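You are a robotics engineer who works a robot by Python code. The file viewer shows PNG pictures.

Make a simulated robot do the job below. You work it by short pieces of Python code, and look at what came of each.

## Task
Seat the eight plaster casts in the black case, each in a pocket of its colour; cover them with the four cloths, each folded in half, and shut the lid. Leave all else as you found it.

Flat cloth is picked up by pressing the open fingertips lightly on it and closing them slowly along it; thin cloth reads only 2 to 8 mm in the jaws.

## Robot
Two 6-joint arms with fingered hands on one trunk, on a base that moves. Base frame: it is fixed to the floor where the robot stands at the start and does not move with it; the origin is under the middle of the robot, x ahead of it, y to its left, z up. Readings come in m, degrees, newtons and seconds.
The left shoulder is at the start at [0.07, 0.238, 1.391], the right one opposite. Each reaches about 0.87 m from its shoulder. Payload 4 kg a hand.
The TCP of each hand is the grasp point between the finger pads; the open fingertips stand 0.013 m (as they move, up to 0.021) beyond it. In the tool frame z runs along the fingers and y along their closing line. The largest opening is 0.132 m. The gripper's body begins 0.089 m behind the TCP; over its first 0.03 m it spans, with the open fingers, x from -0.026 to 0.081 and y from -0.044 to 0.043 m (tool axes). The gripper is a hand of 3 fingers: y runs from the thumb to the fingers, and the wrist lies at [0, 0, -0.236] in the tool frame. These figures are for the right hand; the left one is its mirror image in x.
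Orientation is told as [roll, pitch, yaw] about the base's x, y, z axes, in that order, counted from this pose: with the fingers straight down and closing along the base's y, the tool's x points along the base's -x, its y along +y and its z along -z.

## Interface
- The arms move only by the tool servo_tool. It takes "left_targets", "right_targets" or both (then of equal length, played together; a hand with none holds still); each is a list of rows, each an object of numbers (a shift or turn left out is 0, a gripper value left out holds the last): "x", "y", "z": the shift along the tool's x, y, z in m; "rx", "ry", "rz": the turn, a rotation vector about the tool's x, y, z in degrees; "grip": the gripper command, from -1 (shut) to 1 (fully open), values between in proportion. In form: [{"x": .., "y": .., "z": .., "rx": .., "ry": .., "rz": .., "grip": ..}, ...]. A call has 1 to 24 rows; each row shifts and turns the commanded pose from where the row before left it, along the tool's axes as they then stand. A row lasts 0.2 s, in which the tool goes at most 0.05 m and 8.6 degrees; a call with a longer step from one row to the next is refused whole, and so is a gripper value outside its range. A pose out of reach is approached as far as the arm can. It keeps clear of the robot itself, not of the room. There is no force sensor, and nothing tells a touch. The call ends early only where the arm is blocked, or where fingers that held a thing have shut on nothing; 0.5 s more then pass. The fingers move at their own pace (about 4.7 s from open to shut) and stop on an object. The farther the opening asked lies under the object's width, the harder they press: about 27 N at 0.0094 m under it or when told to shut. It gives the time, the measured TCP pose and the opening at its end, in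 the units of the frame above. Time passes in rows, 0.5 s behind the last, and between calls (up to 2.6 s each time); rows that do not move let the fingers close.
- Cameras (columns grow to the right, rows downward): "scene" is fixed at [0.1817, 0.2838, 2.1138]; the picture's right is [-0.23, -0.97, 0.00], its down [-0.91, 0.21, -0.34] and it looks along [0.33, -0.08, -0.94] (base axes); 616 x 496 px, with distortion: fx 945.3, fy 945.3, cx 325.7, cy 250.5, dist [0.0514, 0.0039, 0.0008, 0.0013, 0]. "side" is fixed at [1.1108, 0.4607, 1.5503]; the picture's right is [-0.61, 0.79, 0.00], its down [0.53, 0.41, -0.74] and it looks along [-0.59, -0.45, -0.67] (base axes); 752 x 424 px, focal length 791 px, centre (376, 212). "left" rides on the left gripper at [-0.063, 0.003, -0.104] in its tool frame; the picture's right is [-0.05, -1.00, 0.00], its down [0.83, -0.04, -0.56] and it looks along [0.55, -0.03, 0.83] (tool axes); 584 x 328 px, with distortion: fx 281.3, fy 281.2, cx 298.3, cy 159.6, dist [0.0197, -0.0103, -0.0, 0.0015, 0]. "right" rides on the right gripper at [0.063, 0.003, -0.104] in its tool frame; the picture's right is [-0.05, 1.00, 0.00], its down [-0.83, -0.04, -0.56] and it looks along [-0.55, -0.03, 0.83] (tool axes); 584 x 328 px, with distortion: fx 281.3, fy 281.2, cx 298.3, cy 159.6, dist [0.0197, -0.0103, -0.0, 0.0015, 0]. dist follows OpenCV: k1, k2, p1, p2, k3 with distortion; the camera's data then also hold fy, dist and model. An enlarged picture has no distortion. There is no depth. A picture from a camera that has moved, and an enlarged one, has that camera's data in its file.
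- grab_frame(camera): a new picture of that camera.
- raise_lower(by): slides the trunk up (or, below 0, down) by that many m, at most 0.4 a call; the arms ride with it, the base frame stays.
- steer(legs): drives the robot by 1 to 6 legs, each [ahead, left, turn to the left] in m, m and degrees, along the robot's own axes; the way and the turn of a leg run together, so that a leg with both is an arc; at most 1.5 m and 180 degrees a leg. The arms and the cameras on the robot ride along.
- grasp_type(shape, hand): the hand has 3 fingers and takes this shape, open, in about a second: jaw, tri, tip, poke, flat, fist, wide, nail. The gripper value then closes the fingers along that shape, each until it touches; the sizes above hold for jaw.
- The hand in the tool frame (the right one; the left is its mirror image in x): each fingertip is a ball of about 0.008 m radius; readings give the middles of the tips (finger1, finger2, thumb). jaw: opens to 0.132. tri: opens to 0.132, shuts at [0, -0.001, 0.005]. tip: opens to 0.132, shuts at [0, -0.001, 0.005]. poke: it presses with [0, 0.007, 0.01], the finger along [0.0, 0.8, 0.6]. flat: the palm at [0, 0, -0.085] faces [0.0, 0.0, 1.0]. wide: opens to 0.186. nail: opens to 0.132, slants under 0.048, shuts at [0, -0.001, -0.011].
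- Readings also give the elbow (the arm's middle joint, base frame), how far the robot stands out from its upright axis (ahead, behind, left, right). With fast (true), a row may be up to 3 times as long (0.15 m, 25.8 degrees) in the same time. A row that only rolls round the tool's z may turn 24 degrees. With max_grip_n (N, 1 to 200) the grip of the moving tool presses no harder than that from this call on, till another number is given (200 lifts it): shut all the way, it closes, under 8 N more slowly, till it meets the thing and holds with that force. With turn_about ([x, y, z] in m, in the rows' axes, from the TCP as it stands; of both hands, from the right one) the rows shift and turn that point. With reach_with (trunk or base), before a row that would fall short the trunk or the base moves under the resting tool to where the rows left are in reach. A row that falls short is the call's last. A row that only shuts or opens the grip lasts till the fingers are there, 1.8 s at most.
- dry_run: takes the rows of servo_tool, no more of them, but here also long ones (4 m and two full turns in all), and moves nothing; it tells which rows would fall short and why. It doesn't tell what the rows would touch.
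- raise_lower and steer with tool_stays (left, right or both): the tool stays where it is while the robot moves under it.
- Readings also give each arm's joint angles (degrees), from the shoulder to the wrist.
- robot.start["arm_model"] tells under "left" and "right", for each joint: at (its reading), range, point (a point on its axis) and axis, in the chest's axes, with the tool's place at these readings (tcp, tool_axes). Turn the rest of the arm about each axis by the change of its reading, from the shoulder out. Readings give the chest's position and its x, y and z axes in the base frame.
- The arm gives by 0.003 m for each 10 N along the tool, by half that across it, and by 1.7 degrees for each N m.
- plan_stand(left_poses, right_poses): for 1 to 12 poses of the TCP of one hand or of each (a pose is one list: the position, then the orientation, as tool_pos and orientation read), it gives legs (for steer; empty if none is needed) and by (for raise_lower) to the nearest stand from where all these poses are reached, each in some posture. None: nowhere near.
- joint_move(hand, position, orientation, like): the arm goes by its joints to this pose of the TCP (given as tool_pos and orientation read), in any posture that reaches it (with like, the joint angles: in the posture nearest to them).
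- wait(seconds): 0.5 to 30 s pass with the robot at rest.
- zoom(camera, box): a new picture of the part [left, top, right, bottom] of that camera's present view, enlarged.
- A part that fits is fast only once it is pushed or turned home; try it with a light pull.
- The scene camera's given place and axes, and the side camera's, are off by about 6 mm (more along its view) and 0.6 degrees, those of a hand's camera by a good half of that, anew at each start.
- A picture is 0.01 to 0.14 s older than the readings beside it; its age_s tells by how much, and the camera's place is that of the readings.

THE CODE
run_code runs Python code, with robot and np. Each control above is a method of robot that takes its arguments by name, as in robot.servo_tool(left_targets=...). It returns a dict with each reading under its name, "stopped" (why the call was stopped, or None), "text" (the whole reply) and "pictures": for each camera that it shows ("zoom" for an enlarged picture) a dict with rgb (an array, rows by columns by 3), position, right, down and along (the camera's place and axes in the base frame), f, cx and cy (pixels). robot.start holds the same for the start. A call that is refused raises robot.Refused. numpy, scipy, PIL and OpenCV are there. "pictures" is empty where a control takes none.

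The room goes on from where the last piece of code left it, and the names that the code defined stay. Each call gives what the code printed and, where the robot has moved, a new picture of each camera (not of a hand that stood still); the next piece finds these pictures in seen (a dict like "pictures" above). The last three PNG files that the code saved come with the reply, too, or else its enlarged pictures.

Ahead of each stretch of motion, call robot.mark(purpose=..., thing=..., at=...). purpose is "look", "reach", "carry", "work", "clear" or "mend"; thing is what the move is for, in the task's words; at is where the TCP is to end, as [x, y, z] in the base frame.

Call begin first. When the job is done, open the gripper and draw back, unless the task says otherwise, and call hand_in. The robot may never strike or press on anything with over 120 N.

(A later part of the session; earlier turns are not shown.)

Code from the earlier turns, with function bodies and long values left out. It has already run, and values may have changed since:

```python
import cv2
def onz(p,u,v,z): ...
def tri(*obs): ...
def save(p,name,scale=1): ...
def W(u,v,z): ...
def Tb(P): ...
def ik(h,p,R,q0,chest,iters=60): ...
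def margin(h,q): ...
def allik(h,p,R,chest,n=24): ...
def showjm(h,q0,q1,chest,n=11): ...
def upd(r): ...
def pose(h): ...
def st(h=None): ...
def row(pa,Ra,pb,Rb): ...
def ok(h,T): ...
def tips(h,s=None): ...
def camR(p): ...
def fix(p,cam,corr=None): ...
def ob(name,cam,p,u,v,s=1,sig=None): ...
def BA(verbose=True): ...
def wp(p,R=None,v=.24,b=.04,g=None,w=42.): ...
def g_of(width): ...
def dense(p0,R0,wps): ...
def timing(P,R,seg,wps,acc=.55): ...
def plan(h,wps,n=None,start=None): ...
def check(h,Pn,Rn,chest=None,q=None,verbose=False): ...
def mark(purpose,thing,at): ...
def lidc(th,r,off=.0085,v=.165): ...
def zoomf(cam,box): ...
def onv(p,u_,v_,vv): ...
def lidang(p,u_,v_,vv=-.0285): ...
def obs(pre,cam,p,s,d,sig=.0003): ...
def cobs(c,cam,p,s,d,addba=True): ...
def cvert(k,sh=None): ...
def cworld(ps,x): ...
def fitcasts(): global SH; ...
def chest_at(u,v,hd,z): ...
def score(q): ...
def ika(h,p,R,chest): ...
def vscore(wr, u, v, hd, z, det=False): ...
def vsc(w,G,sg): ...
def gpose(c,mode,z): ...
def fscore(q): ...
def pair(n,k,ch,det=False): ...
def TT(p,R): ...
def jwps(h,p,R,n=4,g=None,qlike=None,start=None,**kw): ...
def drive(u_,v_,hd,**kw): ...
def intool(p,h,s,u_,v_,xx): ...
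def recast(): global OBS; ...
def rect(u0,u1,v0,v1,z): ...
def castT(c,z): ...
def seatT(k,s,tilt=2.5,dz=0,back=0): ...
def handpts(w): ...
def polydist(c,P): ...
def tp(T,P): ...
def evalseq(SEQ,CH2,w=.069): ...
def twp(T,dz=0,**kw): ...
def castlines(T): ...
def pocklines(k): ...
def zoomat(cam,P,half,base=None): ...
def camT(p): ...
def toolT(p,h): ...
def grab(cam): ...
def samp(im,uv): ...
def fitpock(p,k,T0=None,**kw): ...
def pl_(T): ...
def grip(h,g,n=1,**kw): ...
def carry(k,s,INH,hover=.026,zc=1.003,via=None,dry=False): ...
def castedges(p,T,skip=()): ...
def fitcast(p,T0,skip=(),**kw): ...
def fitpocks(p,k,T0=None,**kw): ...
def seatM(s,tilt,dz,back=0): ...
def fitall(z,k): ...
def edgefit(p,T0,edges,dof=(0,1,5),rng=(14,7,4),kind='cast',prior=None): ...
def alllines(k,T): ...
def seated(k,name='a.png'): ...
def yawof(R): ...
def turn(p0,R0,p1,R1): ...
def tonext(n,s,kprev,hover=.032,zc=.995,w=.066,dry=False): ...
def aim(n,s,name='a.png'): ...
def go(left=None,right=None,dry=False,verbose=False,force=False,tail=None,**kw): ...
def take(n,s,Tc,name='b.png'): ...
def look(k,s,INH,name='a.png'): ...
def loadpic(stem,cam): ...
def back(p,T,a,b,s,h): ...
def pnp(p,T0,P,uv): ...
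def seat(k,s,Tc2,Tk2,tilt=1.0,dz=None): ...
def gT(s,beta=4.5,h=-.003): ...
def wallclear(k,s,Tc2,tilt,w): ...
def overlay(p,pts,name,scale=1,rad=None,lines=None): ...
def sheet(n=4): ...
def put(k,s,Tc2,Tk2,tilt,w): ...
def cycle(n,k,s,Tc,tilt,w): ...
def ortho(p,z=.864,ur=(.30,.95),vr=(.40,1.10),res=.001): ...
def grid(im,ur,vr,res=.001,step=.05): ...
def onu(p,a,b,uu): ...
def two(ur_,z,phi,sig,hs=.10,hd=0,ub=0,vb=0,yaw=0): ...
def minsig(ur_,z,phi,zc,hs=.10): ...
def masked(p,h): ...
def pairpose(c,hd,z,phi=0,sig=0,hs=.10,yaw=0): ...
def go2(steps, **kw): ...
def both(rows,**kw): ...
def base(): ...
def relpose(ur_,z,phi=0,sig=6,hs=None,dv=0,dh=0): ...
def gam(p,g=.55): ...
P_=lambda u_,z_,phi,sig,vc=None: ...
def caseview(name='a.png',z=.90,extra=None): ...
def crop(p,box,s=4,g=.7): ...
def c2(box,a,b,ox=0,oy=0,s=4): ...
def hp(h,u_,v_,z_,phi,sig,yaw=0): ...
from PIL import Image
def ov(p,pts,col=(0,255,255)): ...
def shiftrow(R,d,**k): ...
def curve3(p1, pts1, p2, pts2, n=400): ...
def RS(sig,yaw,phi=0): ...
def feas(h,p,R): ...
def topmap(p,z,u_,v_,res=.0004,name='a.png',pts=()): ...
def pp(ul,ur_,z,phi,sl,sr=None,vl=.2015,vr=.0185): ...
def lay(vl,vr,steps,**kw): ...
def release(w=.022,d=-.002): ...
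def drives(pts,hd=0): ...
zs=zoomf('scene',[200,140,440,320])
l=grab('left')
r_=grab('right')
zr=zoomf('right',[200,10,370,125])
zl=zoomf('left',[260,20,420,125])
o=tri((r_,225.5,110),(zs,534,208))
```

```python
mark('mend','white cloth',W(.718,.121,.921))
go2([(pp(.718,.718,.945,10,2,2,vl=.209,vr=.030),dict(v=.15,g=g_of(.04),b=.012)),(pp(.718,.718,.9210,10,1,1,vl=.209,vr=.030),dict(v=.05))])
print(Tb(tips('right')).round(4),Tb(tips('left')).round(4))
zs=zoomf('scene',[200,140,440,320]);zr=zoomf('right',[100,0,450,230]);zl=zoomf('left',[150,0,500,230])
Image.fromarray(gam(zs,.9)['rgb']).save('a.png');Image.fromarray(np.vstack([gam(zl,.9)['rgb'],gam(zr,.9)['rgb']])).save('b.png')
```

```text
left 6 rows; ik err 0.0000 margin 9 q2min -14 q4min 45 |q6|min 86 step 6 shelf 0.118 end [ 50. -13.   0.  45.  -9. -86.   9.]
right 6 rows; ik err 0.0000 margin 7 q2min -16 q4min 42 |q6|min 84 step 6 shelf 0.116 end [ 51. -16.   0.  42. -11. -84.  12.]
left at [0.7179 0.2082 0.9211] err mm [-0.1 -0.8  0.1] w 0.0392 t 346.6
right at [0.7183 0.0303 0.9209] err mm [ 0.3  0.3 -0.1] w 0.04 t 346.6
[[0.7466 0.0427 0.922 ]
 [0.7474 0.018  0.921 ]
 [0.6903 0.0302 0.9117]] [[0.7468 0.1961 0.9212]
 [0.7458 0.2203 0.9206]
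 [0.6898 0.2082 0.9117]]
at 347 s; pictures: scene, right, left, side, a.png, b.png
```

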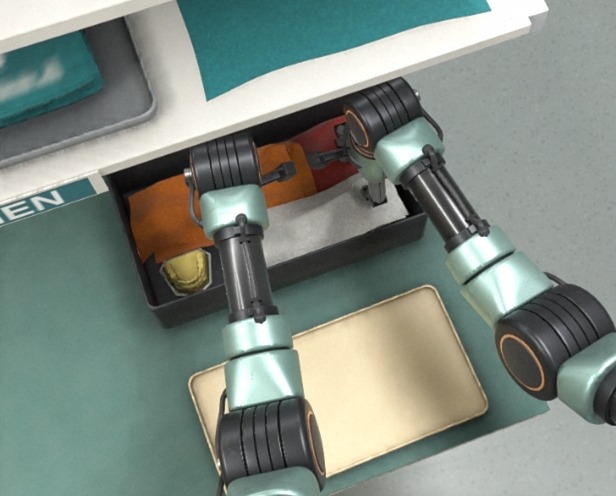

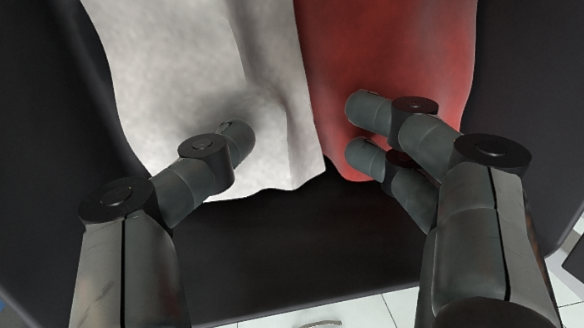

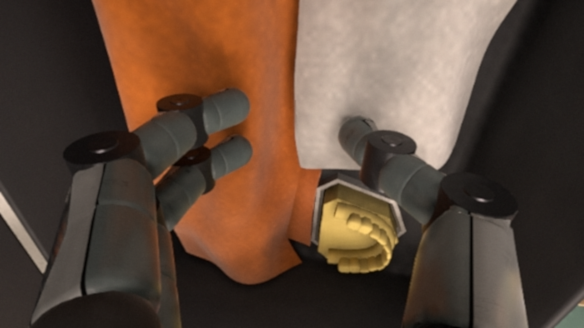

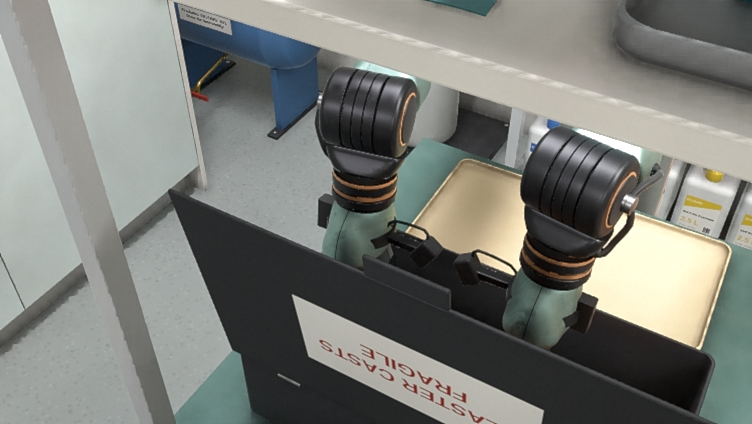

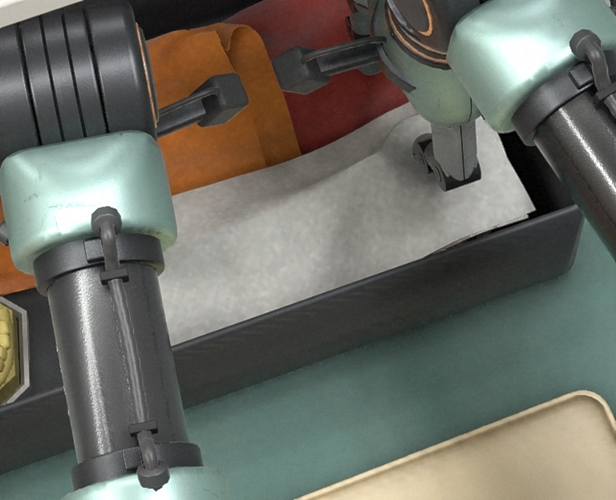

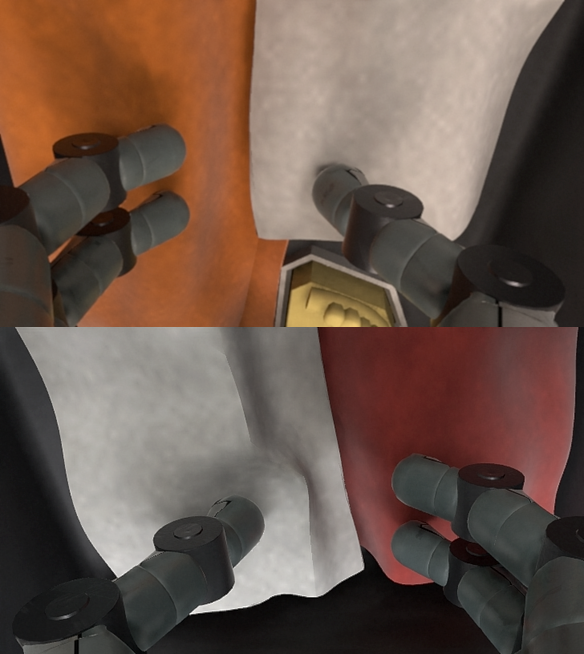

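```python
go2([(pp(.718,.718,.9195,10,1,1,vl=.2085,vr=.030),dict(v=.03,b=.0005)),(pp(.698,.696,.9195,10,2,3,vl=.2085,vr=.030),dict(v=.04))])
print(Tb(tips('right')).round(4),Tb(tips('left')).round(4))
zs=zoomf('scene',[200,140,440,320]);zr=zoomf('right',[100,0,450,230]);zl=zoomf('left',[150,0,500,230])
Image.fromarray(gam(zs,.9)['rgb']).save('a.png');Image.fromarray(np.vstack([gam(zl,.9)['rgb'],gam(zr,.9)['rgb']])).save('b.png')
```

```text
left 4 rows; ik err 0.0000 margin 9 q2min -14 q4min 47 |q6|min 86 step 3 shelf 0.203 end [ 44. -14.   0.  55. -10. -90.   8.]
right 4 rows; ik err 0.0000 margin 7 q2min -16 q4min 44 |q6|min 85 step 4 shelf 0.203 end [ 44. -16.   0.  54. -10. -89.   9.]
left at [0.698  0.2088 0.9206] err mm [-0.   0.3  1.1] w 0.0396 t 348.2
right at [0.6963 0.0301 0.92  ] err mm [0.3 0.1 0.5] w 0.04 t 348.2
[[0.7246 0.0424 0.9212]
 [0.7254 0.0178 0.9198]
 [0.6683 0.0301 0.9109]] [[0.7269 0.1967 0.9207]
 [0.7259 0.2209 0.9199]
 [0.6698 0.2087 0.9113]]
at 348 s; pictures: scene, right, left, side, a.png, b.png
```

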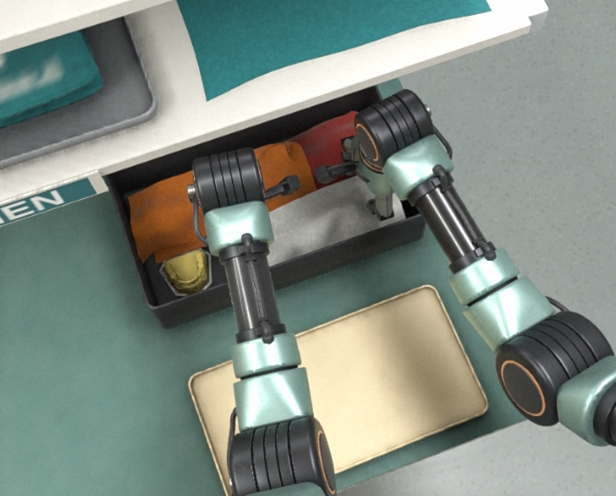

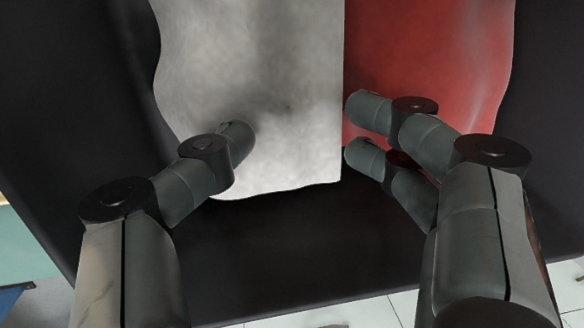

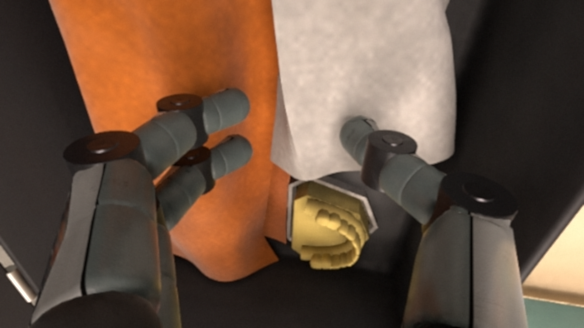

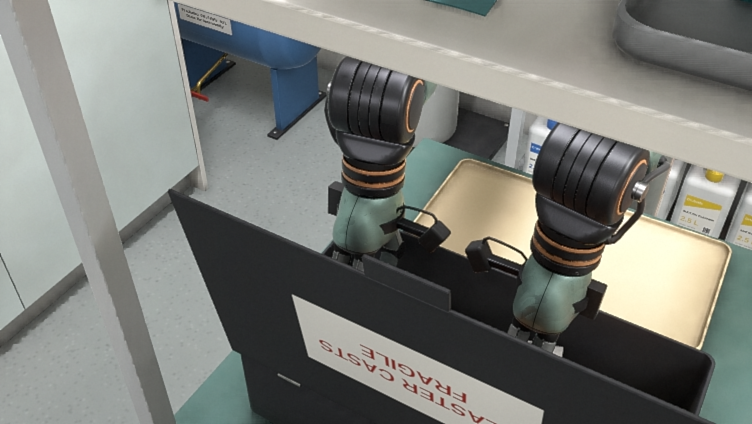

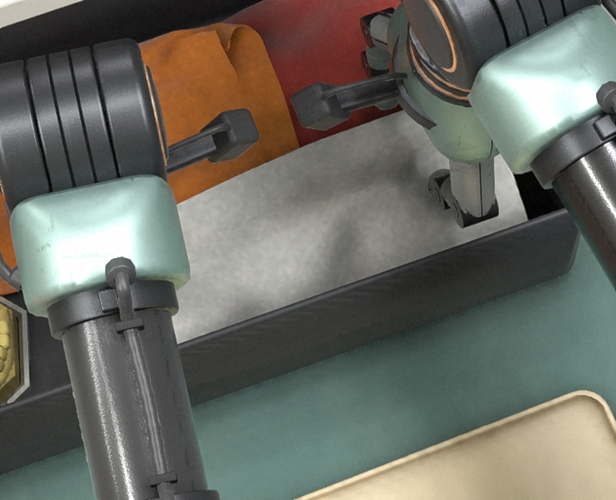

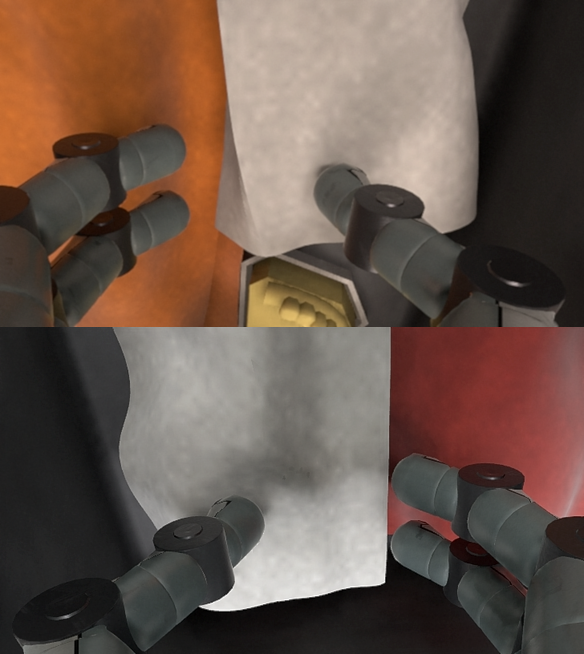

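```python
import inspect
print(st())
s=grab('scene'); sd=grab('side'); l=grab('left'); r=grab('right')
save(s['rgb'],'s.png') if False else None
```

```text
left T [0.698  0.2088 0.9206] ori [9.9, -1.7, -83.0] w 0.0396 q [43.3, -14.6, 0.0, 56.7, -10.5, -90.5, 8.0]
right T [0.6963 0.0301 0.92  ] ori [10.0, 2.4, -82.6] w 0.04 q [43.6, -16.5, 0.0, 55.5, -11.4, -89.6, 9.5]
t 348.2 base [0.0218, 0.1098, 6.9] chest [0.0279, 0.1127, 1.3303]
None
(p, name, scale=1)
at 348 s; pictures: none, as the robot has not moved
```

```python
save(l,'a.png',2); save(r,'b.png',2); save(s,'c.png',2)
```

```text
at 348 s; pictures: a.png, b.png, c.png
```

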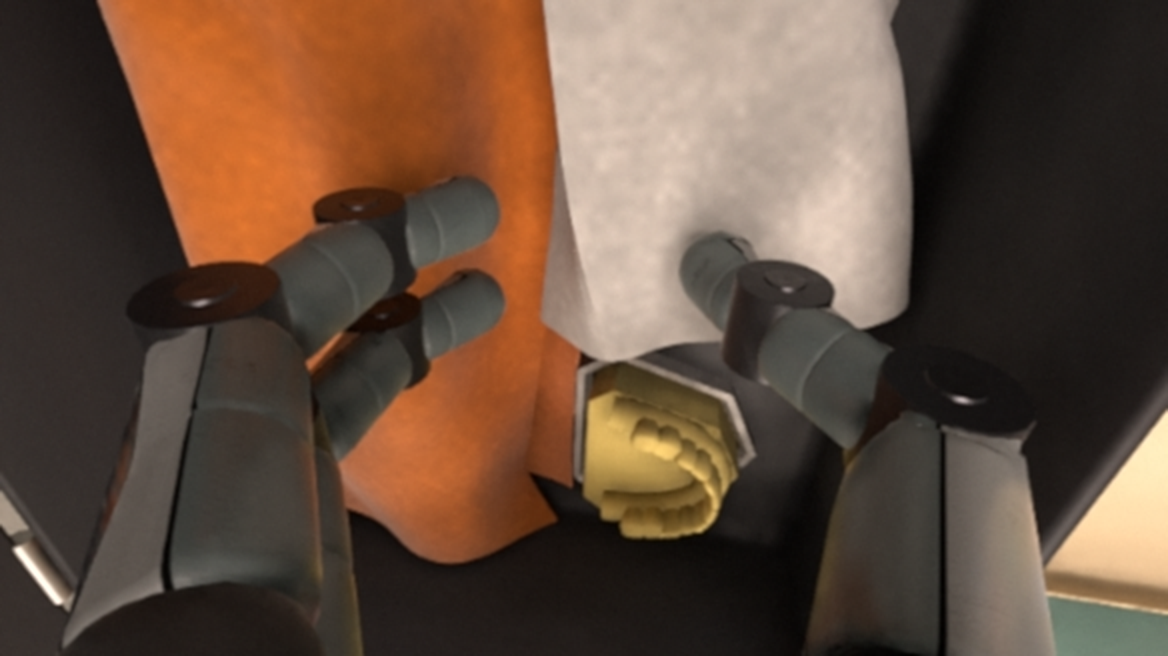

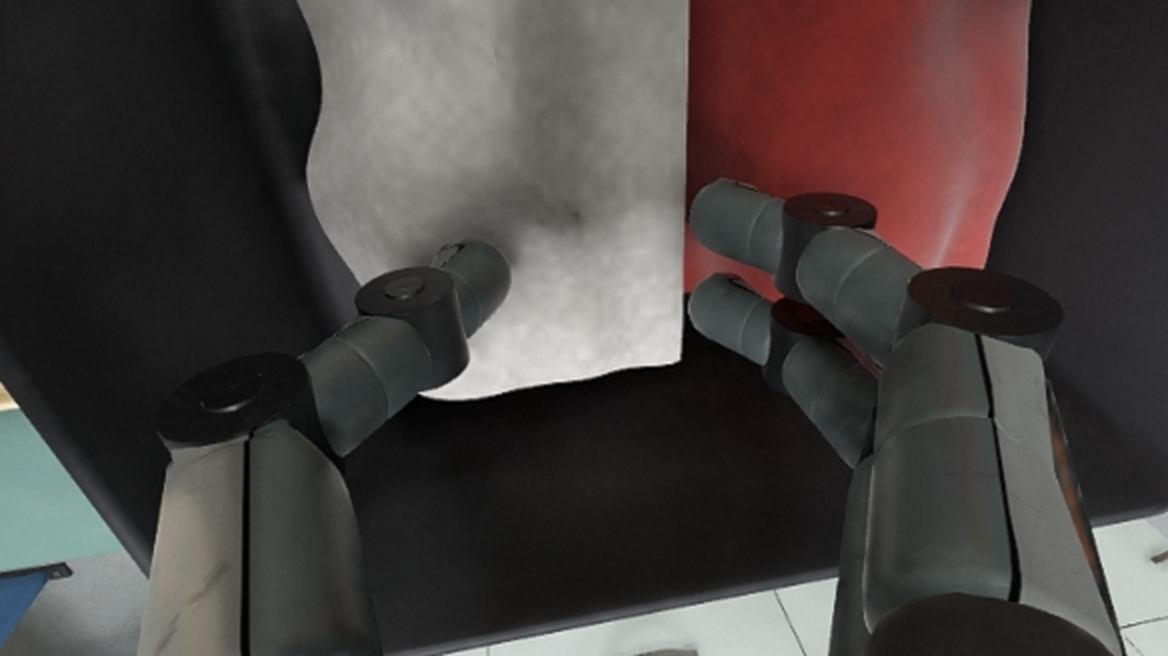

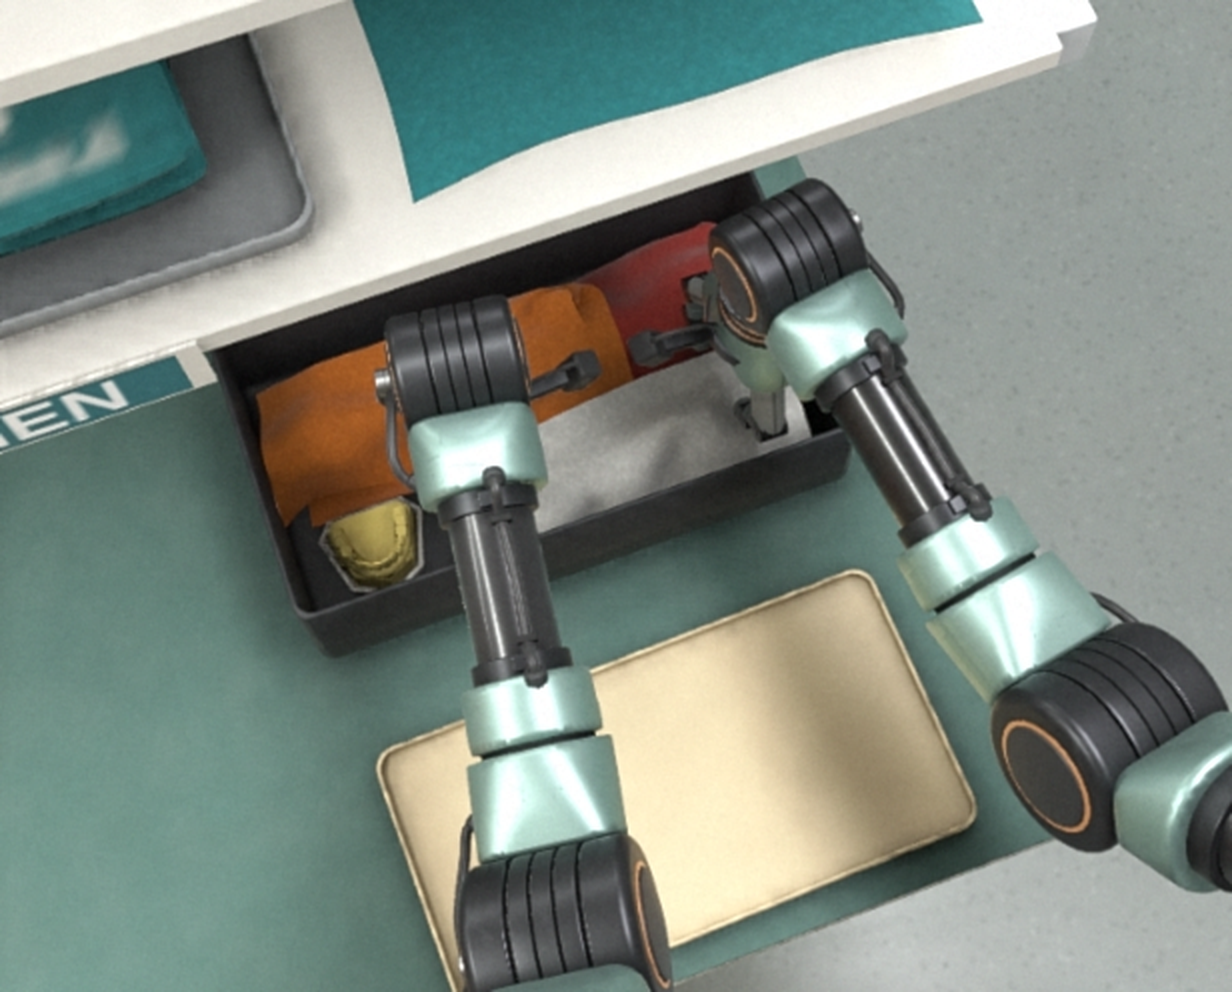

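```python
for zz in (0.89,0.90,0.91,0.92):
    print(zz,'R crease',[np.round(Tb(onz(r,a/2,b/2,zz))[:2],3).tolist() for a,b in [(682,360),(686,200),(688,10)]],
      'R hem',[np.round(Tb(onz(r,a/2,b/2,zz))[:2],3).tolist() for a,b in [(350,280),(307,175),(322,95),(298,5)]])
    print(zz,'L crease',[np.round(Tb(onz(l,a/2,b/2,zz))[:2],3).tolist() for a,b in [(543,322),(590,350),(556,150),(545,5)]],
      'L hem',[np.round(Tb(onz(l,a/2,b/2,zz))[:2],3).tolist() for a,b in [(908,305),(912,180),(893,25)]])
    print(zz,'S crease',[np.round(Tb(onz(s,a/2,b/2,zz))[:2],3).tolist() for a,b in [(548,415),(630,380),(715,352)]])
z1=zoomf('scene',[240,140,440,300]); save(z1,'a.png')
z2=zoomf('side',[150,150,500,400]); save(z2,'b.png')
```

```text
0.89 R crease [[0.725, -0.02], [0.724, 0.034], [0.723, 0.078]] R hem [[0.634, 0.022], [0.632, 0.05], [0.64, 0.067], [0.641, 0.084]]
0.89 L crease [[0.717, 0.241], [0.702, 0.249], [0.714, 0.189], [0.717, 0.157]] L hem [[0.619, 0.22], [0.629, 0.188], [0.643, 0.157]]
0.89 S crease [[0.723, 0.158], [0.727, 0.095], [0.726, 0.031]]
0.9 R crease [[0.721, -0.012], [0.721, 0.037], [0.72, 0.079]] R hem [[0.637, 0.027], [0.635, 0.053], [0.643, 0.069], [0.643, 0.085]]
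0.9 L crease [[0.715, 0.234], [0.701, 0.241], [0.711, 0.186], [0.714, 0.156]] L hem [[0.624, 0.215], [0.633, 0.185], [0.646, 0.156]]
0.9 S crease [[0.719, 0.159], [0.723, 0.096], [0.722, 0.033]]
0.91 R crease [[0.718, -0.004], [0.718, 0.041], [0.717, 0.08]] R hem [[0.64, 0.031], [0.638, 0.055], [0.646, 0.07], [0.646, 0.085]]
0.91 L crease [[0.712, 0.227], [0.699, 0.234], [0.709, 0.183], [0.711, 0.156]] L hem [[0.628, 0.21], [0.637, 0.182], [0.649, 0.155]]
0.91 S crease [[0.715, 0.159], [0.719, 0.098], [0.718, 0.035]]
0.92 R crease [[0.715, 0.003], [0.715, 0.045], [0.714, 0.08]] R hem [[0.643, 0.036], [0.642, 0.058], [0.649, 0.071], [0.649, 0.085]]
0.92 L crease [[0.709, 0.221], [0.698, 0.227], [0.707, 0.18], [0.709, 0.155]] L hem [[0.633, 0.205], [0.64, 0.179], [0.651, 0.155]]
0.92 S crease [[0.711, 0.16], [0.715, 0.099], [0.714, 0.037]]
at 348 s; pictures: a.png, b.png
```

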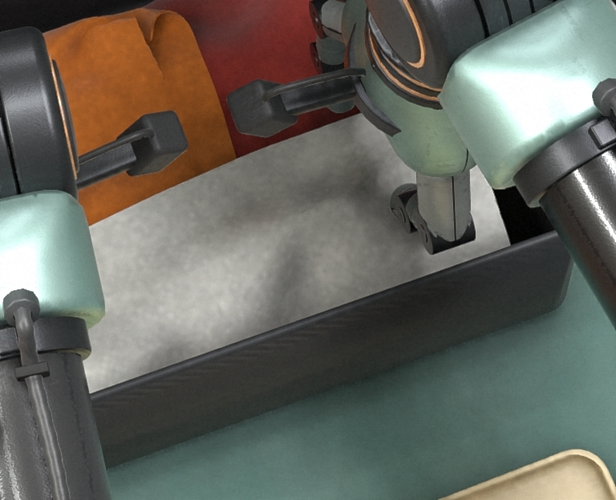

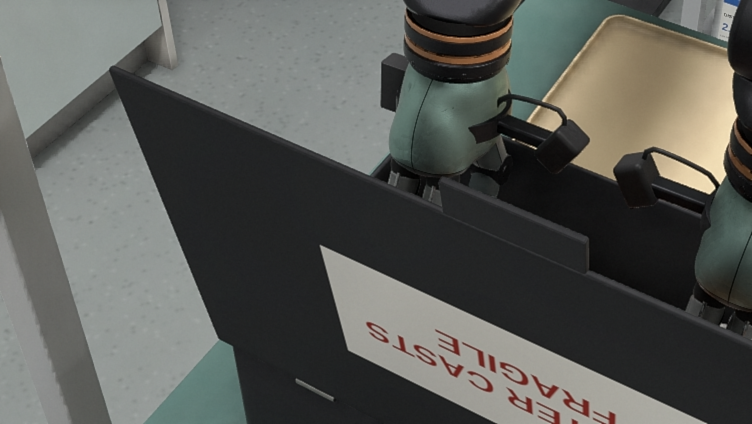

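```python
print(tips('left'),tips('right'))
for h in ('left','right'):
    p,R=pose(h); t=tips(h)
    print(h,Tb(p),[np.round(R.T@(np.array(x)-p),4) for x in (t.values() if isinstance(t,dict) else t)])
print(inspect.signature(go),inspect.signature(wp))
```

```text
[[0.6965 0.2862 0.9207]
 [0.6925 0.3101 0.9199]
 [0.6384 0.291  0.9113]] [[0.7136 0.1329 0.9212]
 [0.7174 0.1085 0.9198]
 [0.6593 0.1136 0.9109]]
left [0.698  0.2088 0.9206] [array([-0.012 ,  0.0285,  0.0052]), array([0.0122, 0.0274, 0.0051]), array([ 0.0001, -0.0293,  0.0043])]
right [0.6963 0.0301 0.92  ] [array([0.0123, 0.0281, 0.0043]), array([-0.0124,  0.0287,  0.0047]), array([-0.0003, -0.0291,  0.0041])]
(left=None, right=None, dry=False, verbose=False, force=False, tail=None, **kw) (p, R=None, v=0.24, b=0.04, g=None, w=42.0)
at 348 s; pictures: none, as the robot has not moved
```

```python
def thp(h,ut,v_,zt,phi,sig,w,yaw=0):
    p,R=hp(h,ut,v_,zt,phi,sig,yaw)
    return p-R@np.array([0,-(0.009+w/2),0.0042]),R
TH={h:Tb(tips(h)[2]) for h in ('left','right')}
print(TH)
pl,Rl=thp('left',TH['left'][0]+.013,TH['left'][1],TH['left'][2],17,3,.04)
pr,Rr=thp('right',TH['right'][0]+.013,TH['right'][1],TH['right'][2],17,4,.04)
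print(Tb(pl),Tb(pr))
print(feas('left',pl,Rl),feas('right',pr,Rr))
print(go(left=[wp(pl,Rl,v=.025,w=14)],right=[wp(pr,Rr,v=.025,w=14)],dry=True,verbose=True))
```

```text
{'left': array([0.6698, 0.2087, 0.9113]), 'right': array([0.6683, 0.0301, 0.9109])}
[0.7094 0.2089 0.9238] [0.7078 0.0298 0.9234]
(True, array([ 40., -14.,   0.,  62., -10., -85.,   6.])) (False, array([ 40., -17.,   0.,  61., -11., -84.,   8.]))
[0.702 0.209 0.922] [ 43. -14.   0.  57. -10. -88.   8.] 0.0 0.203
[0.706 0.209 0.923] [ 41. -14.   0.  60. -10. -87.   7.] 0.0 0.204
[0.709 0.209 0.924] [ 40. -14.   0.  62. -10. -85.   6.] 0.0 0.205
left 3 rows; ik err 0.0000 margin 9 q2min -14 q4min 57 |q6|min 85 step 3 shelf 0.203 end [ 40. -14.   0.  62. -10. -85.   6.]
[0.7   0.03  0.921] [ 43. -17.   0.  56. -11. -87.   9.] 0.0 0.203
[0.704 0.03  0.922] [ 41. -17.   0.  59. -11. -86.   8.] 0.0 0.205
[0.708 0.03  0.923] [ 40. -17.   0.  61. -11. -84.   8.] 0.0 0.206
right 3 rows; ik err 0.0000 margin 6 q2min -17 q4min 56 |q6|min 84 step 3 shelf 0.203 end [ 40. -17.   0.  61. -11. -84.   8.]
right hand would fall short: row 3 (row 3: the arm would meet the robot's body; short by 0.004 m and 2.0 degrees; the last pose is in reach with the trunk moved by -0.15 m; with reach_with the robot looks for a place from which the rows are in reach)
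left fingertips at the last pose, as now bent (base frame): [[0.708, 0.287, 0.927], [0.705, 0.311, 0.926], [0.652, 0.293, 0.91]]
right fingertips at the last pose, as now bent (base frame): [[0.725, 0.134, 0.927], [0.729, 0.111, 0.925], [0.673, 0.115, 0.91]]
None
at 348 s; pictures: scene, side
```

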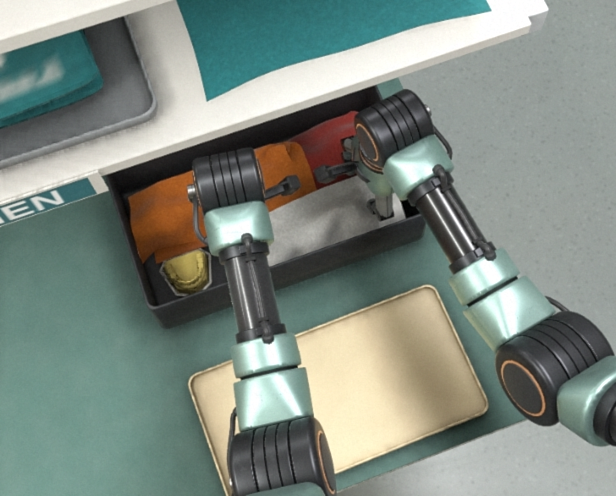

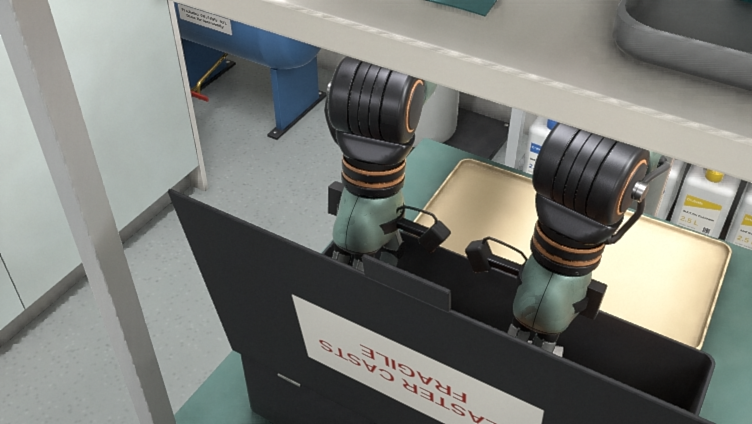

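```python
pl,Rl=thp('left',TH['left'][0]+.014,TH['left'][1],TH['left'][2],16,3,.04)
pr,Rr=thp('right',TH['right'][0]+.014,TH['right'][1],TH['right'][2],16,7,.04)
mark('mend','white cloth',pl)
go(left=[wp(pl,Rl,v=.025,w=14)],right=[wp(pr,Rr,v=.025,w=14)])
st()
l=grab('left'); r=grab('right'); save(l,'a.png',2); save(r,'b.png',2)
```

```text
left 4 rows; ik err 0.0000 margin 9 q2min -14 q4min 56 |q6|min 85 step 1 shelf 0.202 end [ 41. -14.   0.  60. -10. -85.   7.]
right 4 rows; ik err 0.0000 margin 7 q2min -16 q4min 55 |q6|min 84 step 2 shelf 0.203 end [ 41. -15.   0.  60.  -7. -84.   7.]
left at [0.7104 0.2087 0.9232] err mm [-0.2 -0.2 -0.2] w 0.04 t 350.4
right at [0.7087 0.0298 0.9223] err mm [-0.3  0.3 -0.6] w 0.0392 t 350.4
left T [0.7104 0.2087 0.9232] ori [16.0, -3.3, -83.8] w 0.04 q [40.2, -14.4, 0.0, 61.5, -9.7, -85.9, 6.5]
right T [0.7087 0.0298 0.9223] ori [15.9, 7.2, -80.7] w 0.0392 q [40.3, -14.8, 0.0, 60.9, -6.1, -85.2, 6.5]
t 350.4 base [0.0218, 0.1098, 6.9] chest [0.0272, 0.1125, 1.3303]
at 350 s; pictures: scene, right, left, side, a.png, b.png
```

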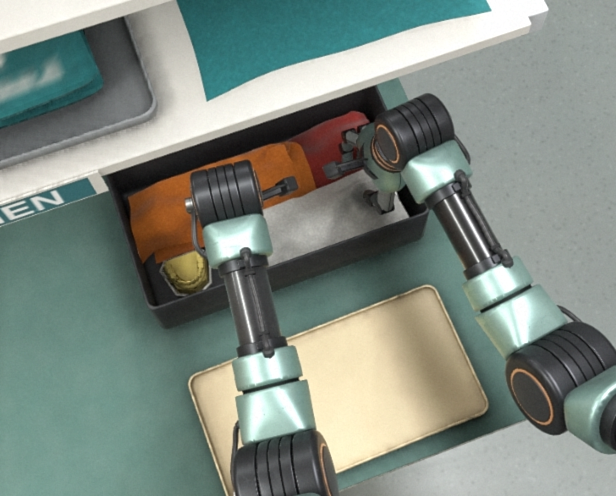

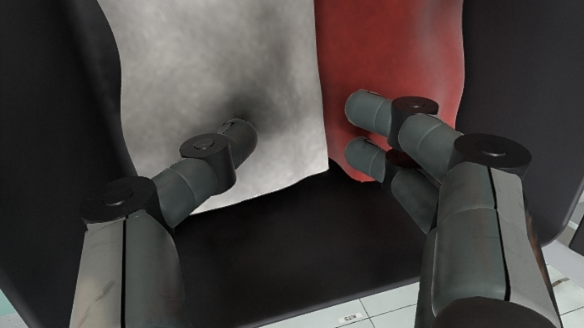

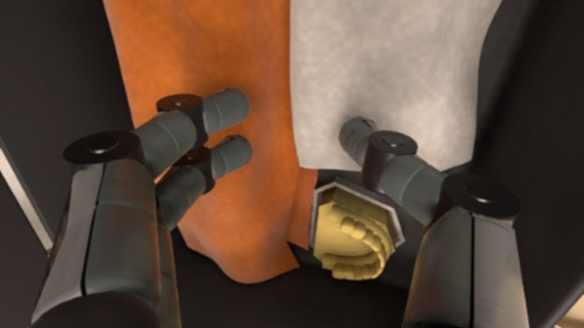

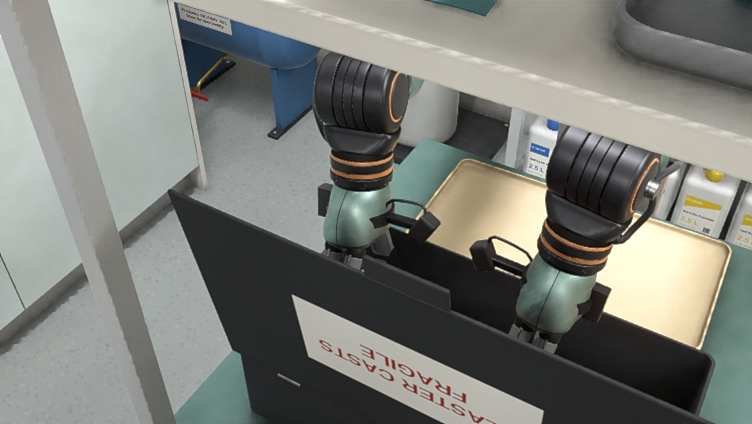

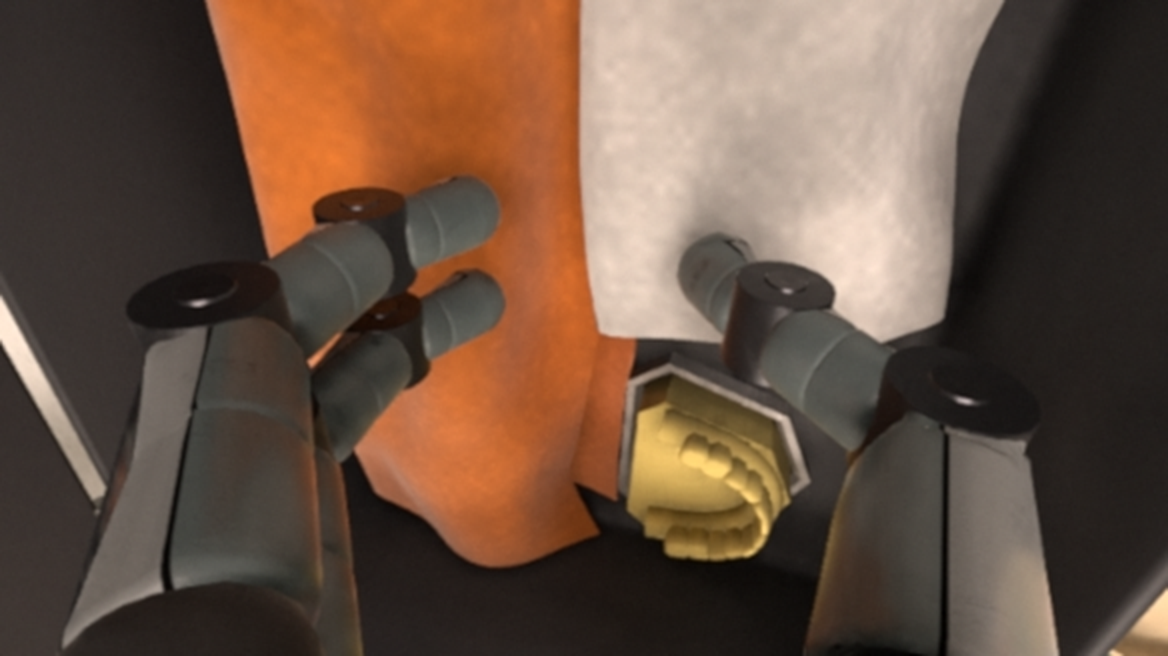

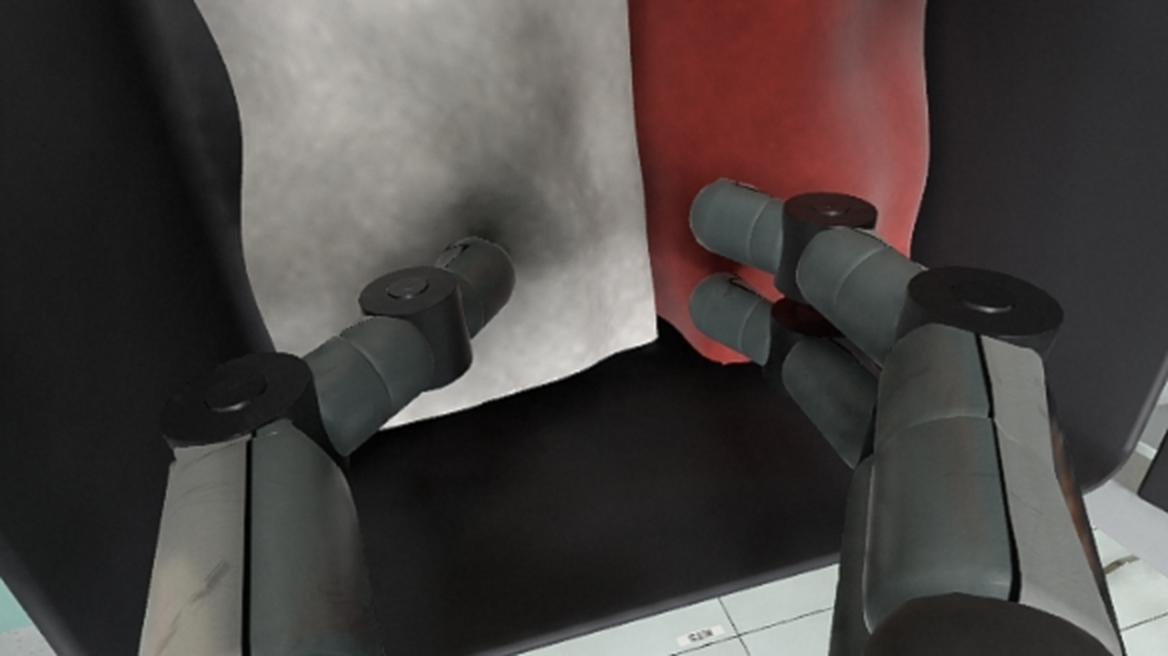

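```python
s=grab('scene')
for zz in (0.89,0.90,0.91):
    print(zz,'R crease',[np.round(Tb(onz(r,a/2,b/2,zz))[:2],3).tolist() for a,b in [(658,338),(645,200),(629,10)]],
      'R hem',[np.round(Tb(onz(r,a/2,b/2,zz))[:2],3).tolist() for a,b in [(272,350),(242,250),(240,110),(198,5)]])
    print(zz,'L crease',[np.round(Tb(onz(l,a/2,b/2,zz))[:2],3).tolist() for a,b in [(600,333),(580,150),(582,5)]],
      'L hem',[np.round(Tb(onz(l,a/2,b/2,zz))[:2],3).tolist() for a,b in [(944,318),(958,150),(1000,5)]])
z1=zoomf('scene',[240,140,440,300]); save(z1,'a.png')
```

```text
0.89 R crease [[0.734, -0.008], [0.73, 0.036], [0.727, 0.082]] R hem [[0.628, 0.009], [0.629, 0.036], [0.638, 0.066], [0.637, 0.086]]
0.89 L crease [[0.716, 0.242], [0.724, 0.188], [0.725, 0.156]] L hem [[0.629, 0.219], [0.639, 0.179], [0.641, 0.152]]
0.9 R crease [[0.73, -0.002], [0.727, 0.039], [0.723, 0.082]] R hem [[0.632, 0.013], [0.633, 0.038], [0.641, 0.067], [0.64, 0.085]]
0.9 L crease [[0.714, 0.236], [0.721, 0.186], [0.722, 0.155]] L hem [[0.633, 0.214], [0.642, 0.177], [0.644, 0.152]]
0.91 R crease [[0.727, 0.004], [0.723, 0.042], [0.72, 0.081]] R hem [[0.635, 0.018], [0.636, 0.041], [0.644, 0.068], [0.642, 0.085]]
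0.91 L crease [[0.711, 0.229], [0.718, 0.183], [0.719, 0.155]] L hem [[0.636, 0.209], [0.645, 0.175], [0.647, 0.152]]
at 350 s; pictures: a.png
```

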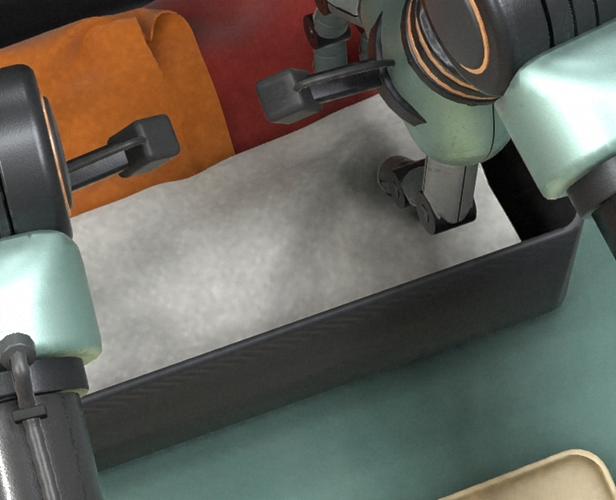

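```python
TH={h:Tb(tips(h)[2]) for h in ('left','right')}
print(TH)
pl,Rl=thp('left',TH['left'][0]+.014,TH['left'][1],TH['left'][2],17,3,.04)
pr,Rr=thp('right',TH['right'][0]+.014,TH['right'][1],TH['right'][2],17,7,.04)
mark('mend','white cloth',pl)
go(left=[wp(pl,Rl,v=.025,w=14)],right=[wp(pr,Rr,v=.025,w=14)])
st()
l=grab('left'); r=grab('right'); save(l,'a.png',2); save(r,'b.png',2)
z1=zoomf('scene',[240,140,440,300]); save(z1,'c.png')
```

```text
{'left': array([0.6834, 0.2086, 0.911 ]), 'right': array([0.683 , 0.0298, 0.9106])}
left 3 rows; ik err 0.0000 margin 9 q2min -14 q4min 56 |q6|min 82 step 1 shelf 0.205 end [ 43. -14.   0.  56.  -9. -82.   7.]
right 3 rows; ik err 0.0000 margin 8 q2min -15 q4min 55 |q6|min 81 step 1 shelf 0.207 end [ 44. -14.   0.  55.  -6. -81.   7.]
left at [0.7249 0.2089 0.9227] err mm [ 1.   0.1 -0.8] w 0.0389 t 352.1
right at [0.7243 0.0301 0.9226] err mm [ 0.7  0.7 -0.5] w 0.04 t 352.1
left T [0.7249 0.2089 0.9227] ori [17.0, -2.7, -83.8] w 0.0389 q [42.8, -14.1, 0.0, 57.0, -9.9, -83.1, 7.1]
right T [0.7243 0.0301 0.9226] ori [17.3, 6.5, -80.5] w 0.04 q [42.7, -14.6, 0.0, 56.7, -6.4, -82.1, 6.8]
t 352.1 base [0.0218, 0.1098, 6.9] chest [0.0278, 0.1126, 1.3303]
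at 352 s; pictures: scene, right, left, side, a.png, b.png, c.png
```

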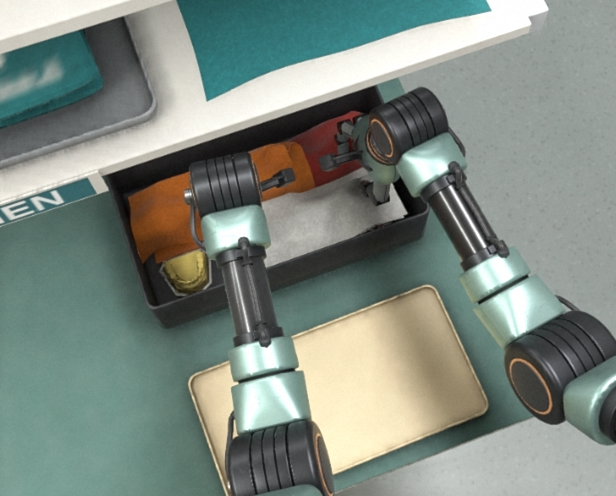

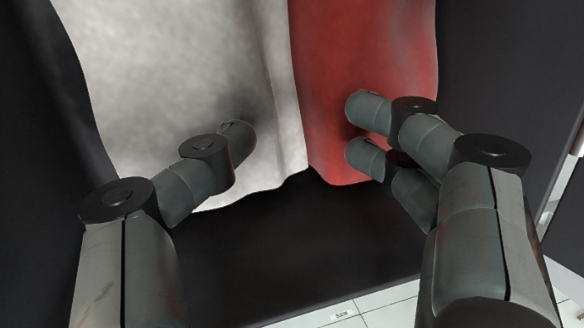

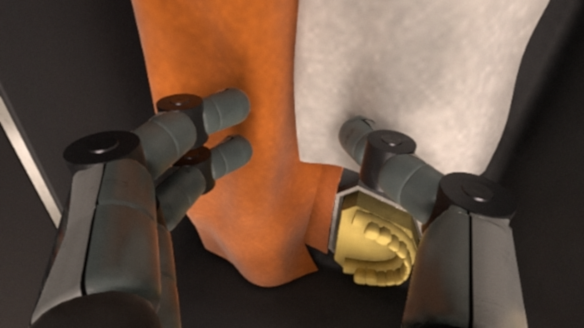

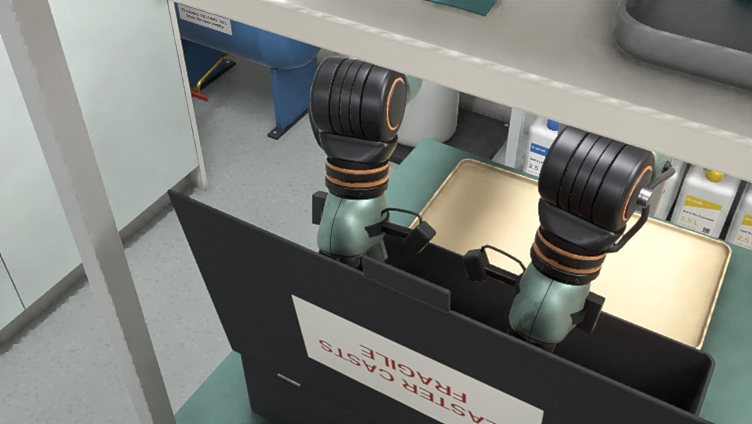

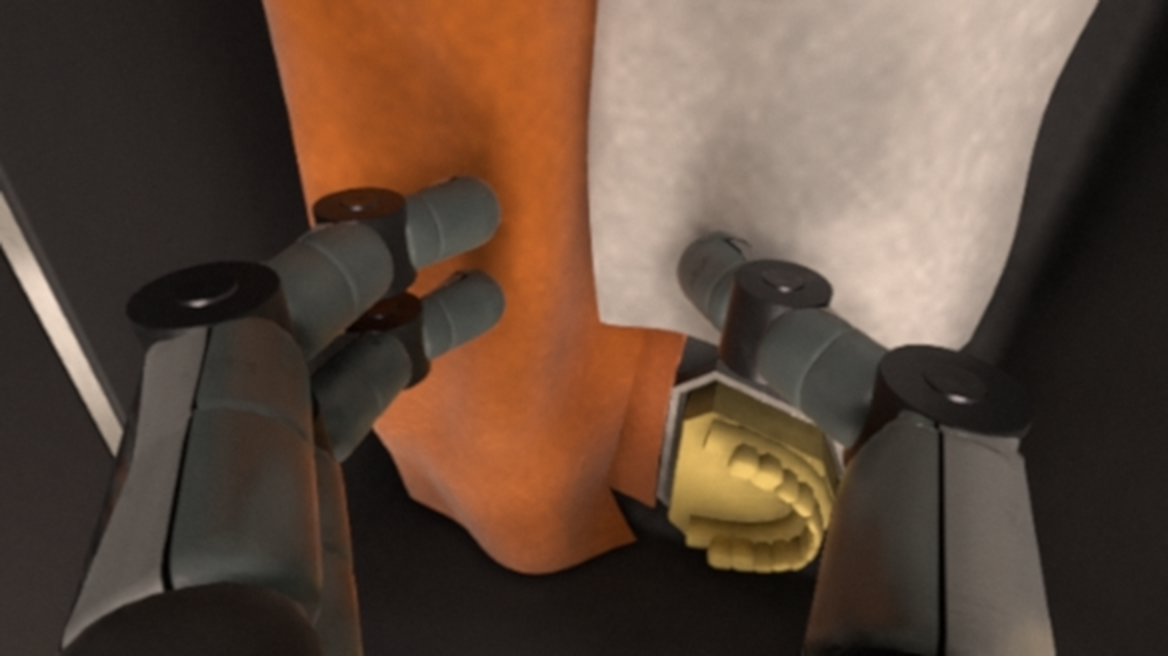

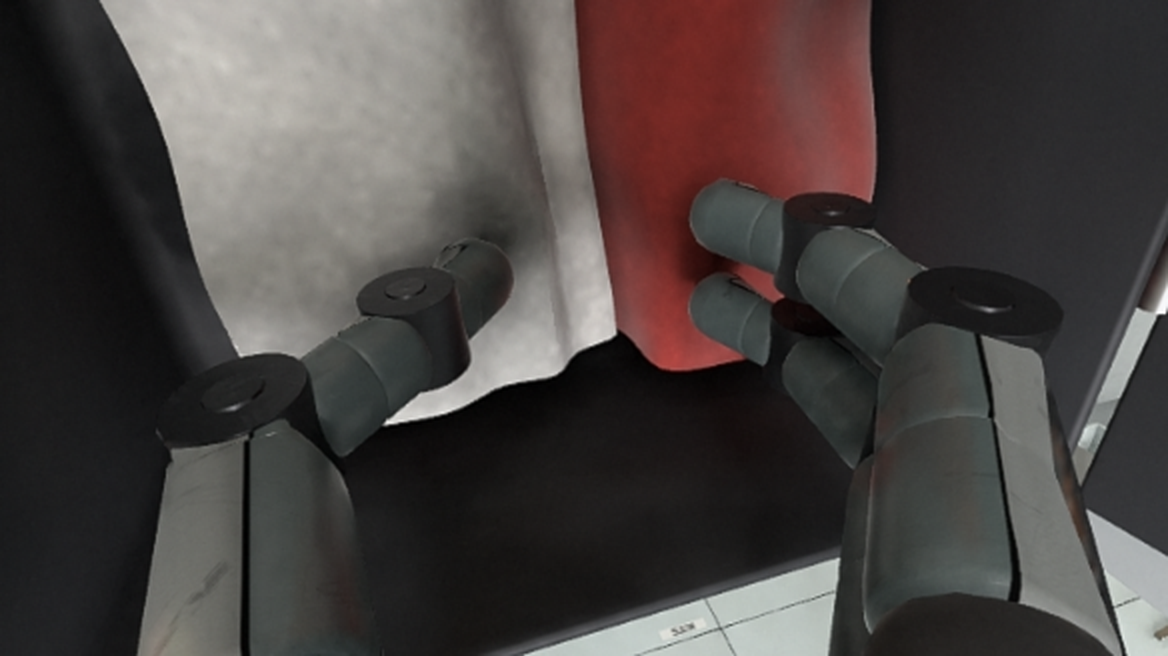

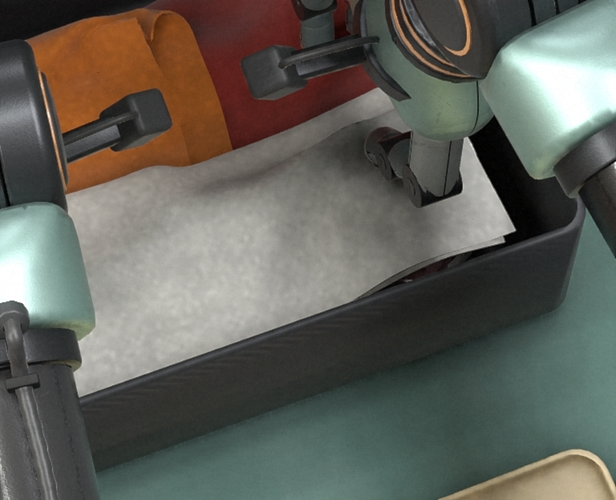

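```python
for zz in (0.89,0.90,0.91):
    print(zz,'R crease',[np.round(Tb(onz(r,a/2,b/2,zz))[:2],3).tolist() for a,b in [(617,335),(597,200),(576,10)]],
      'lobe',[np.round(Tb(onz(r,a/2,b/2,zz))[:2],3).tolist() for a,b in [(565,365),(545,200),(505,10)]],
      'R hem',[np.round(Tb(onz(r,a/2,b/2,zz))[:2],3).tolist() for a,b in [(238,352),(190,250),(160,130),(102,5)]])
    print(zz,'L crease',[np.round(Tb(onz(l,a/2,b/2,zz))[:2],3).tolist() for a,b in [(600,322),(589,150),(598,5)]],
      'L hem',[np.round(Tb(onz(l,a/2,b/2,zz))[:2],3).tolist() for a,b in [(968,340),(1030,180),(1095,5)]])
    print(zz,'S crease',[np.round(Tb(onz(z1,a,b,zz))[:2],3).tolist() for a,b in [(70,194),(190,166),(235,150),(375,88)]],
      'S hem',[np.round(Tb(onz(z1,a,b,zz))[:2],3).tolist() for a,b in [(516,231),(503,241),(440,262),(358,298)]])
za=zoomf('right',[200,60,400,220]); save(za,'a.png')
zb=zoomf('left',[250,80,450,230]); save(zb,'b.png')
zc=zoomf('scene',[340,170,420,250]); save(zc,'c.png')
```

```text
0.89 R crease [[0.737, -0.004], [0.733, 0.038], [0.73, 0.083]] lobe [[0.72, -0.012], [0.719, 0.04], [0.713, 0.083]] R hem [[0.637, 0.01], [0.636, 0.038], [0.639, 0.064], [0.637, 0.087]]
0.89 L crease [[0.732, 0.239], [0.737, 0.188], [0.736, 0.156]] L hem [[0.638, 0.223], [0.64, 0.184], [0.642, 0.151]]
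0.89 S crease [[0.737, 0.17], [0.73, 0.114], [0.73, 0.092], [0.736, 0.021]] S hem [[0.647, -0.013], [0.645, -0.005], [0.646, 0.025], [0.643, 0.066]]
0.9 R crease [[0.734, 0.001], [0.73, 0.041], [0.727, 0.082]] lobe [[0.718, -0.005], [0.717, 0.042], [0.712, 0.083]] R hem [[0.641, 0.015], [0.64, 0.041], [0.643, 0.065], [0.641, 0.086]]
0.9 L crease [[0.729, 0.233], [0.734, 0.186], [0.733, 0.156]] L hem [[0.642, 0.218], [0.644, 0.181], [0.646, 0.151]]
0.9 S crease [[0.733, 0.17], [0.726, 0.115], [0.726, 0.093], [0.732, 0.023]] S hem [[0.644, -0.011], [0.641, -0.003], [0.642, 0.027], [0.639, 0.067]]
0.91 R crease [[0.731, 0.007], [0.727, 0.043], [0.725, 0.082]] lobe [[0.716, 0.001], [0.715, 0.045], [0.711, 0.082]] R hem [[0.645, 0.02], [0.644, 0.043], [0.646, 0.066], [0.645, 0.085]]
0.91 L crease [[0.726, 0.226], [0.731, 0.183], [0.73, 0.155]] L hem [[0.646, 0.213], [0.648, 0.179], [0.65, 0.151]]
0.91 S crease [[0.728, 0.171], [0.722, 0.116], [0.722, 0.095], [0.728, 0.025]] S hem [[0.64, -0.008], [0.638, -0.001], [0.639, 0.029], [0.636, 0.069]]
at 352 s; pictures: a.png, b.png, c.png
```

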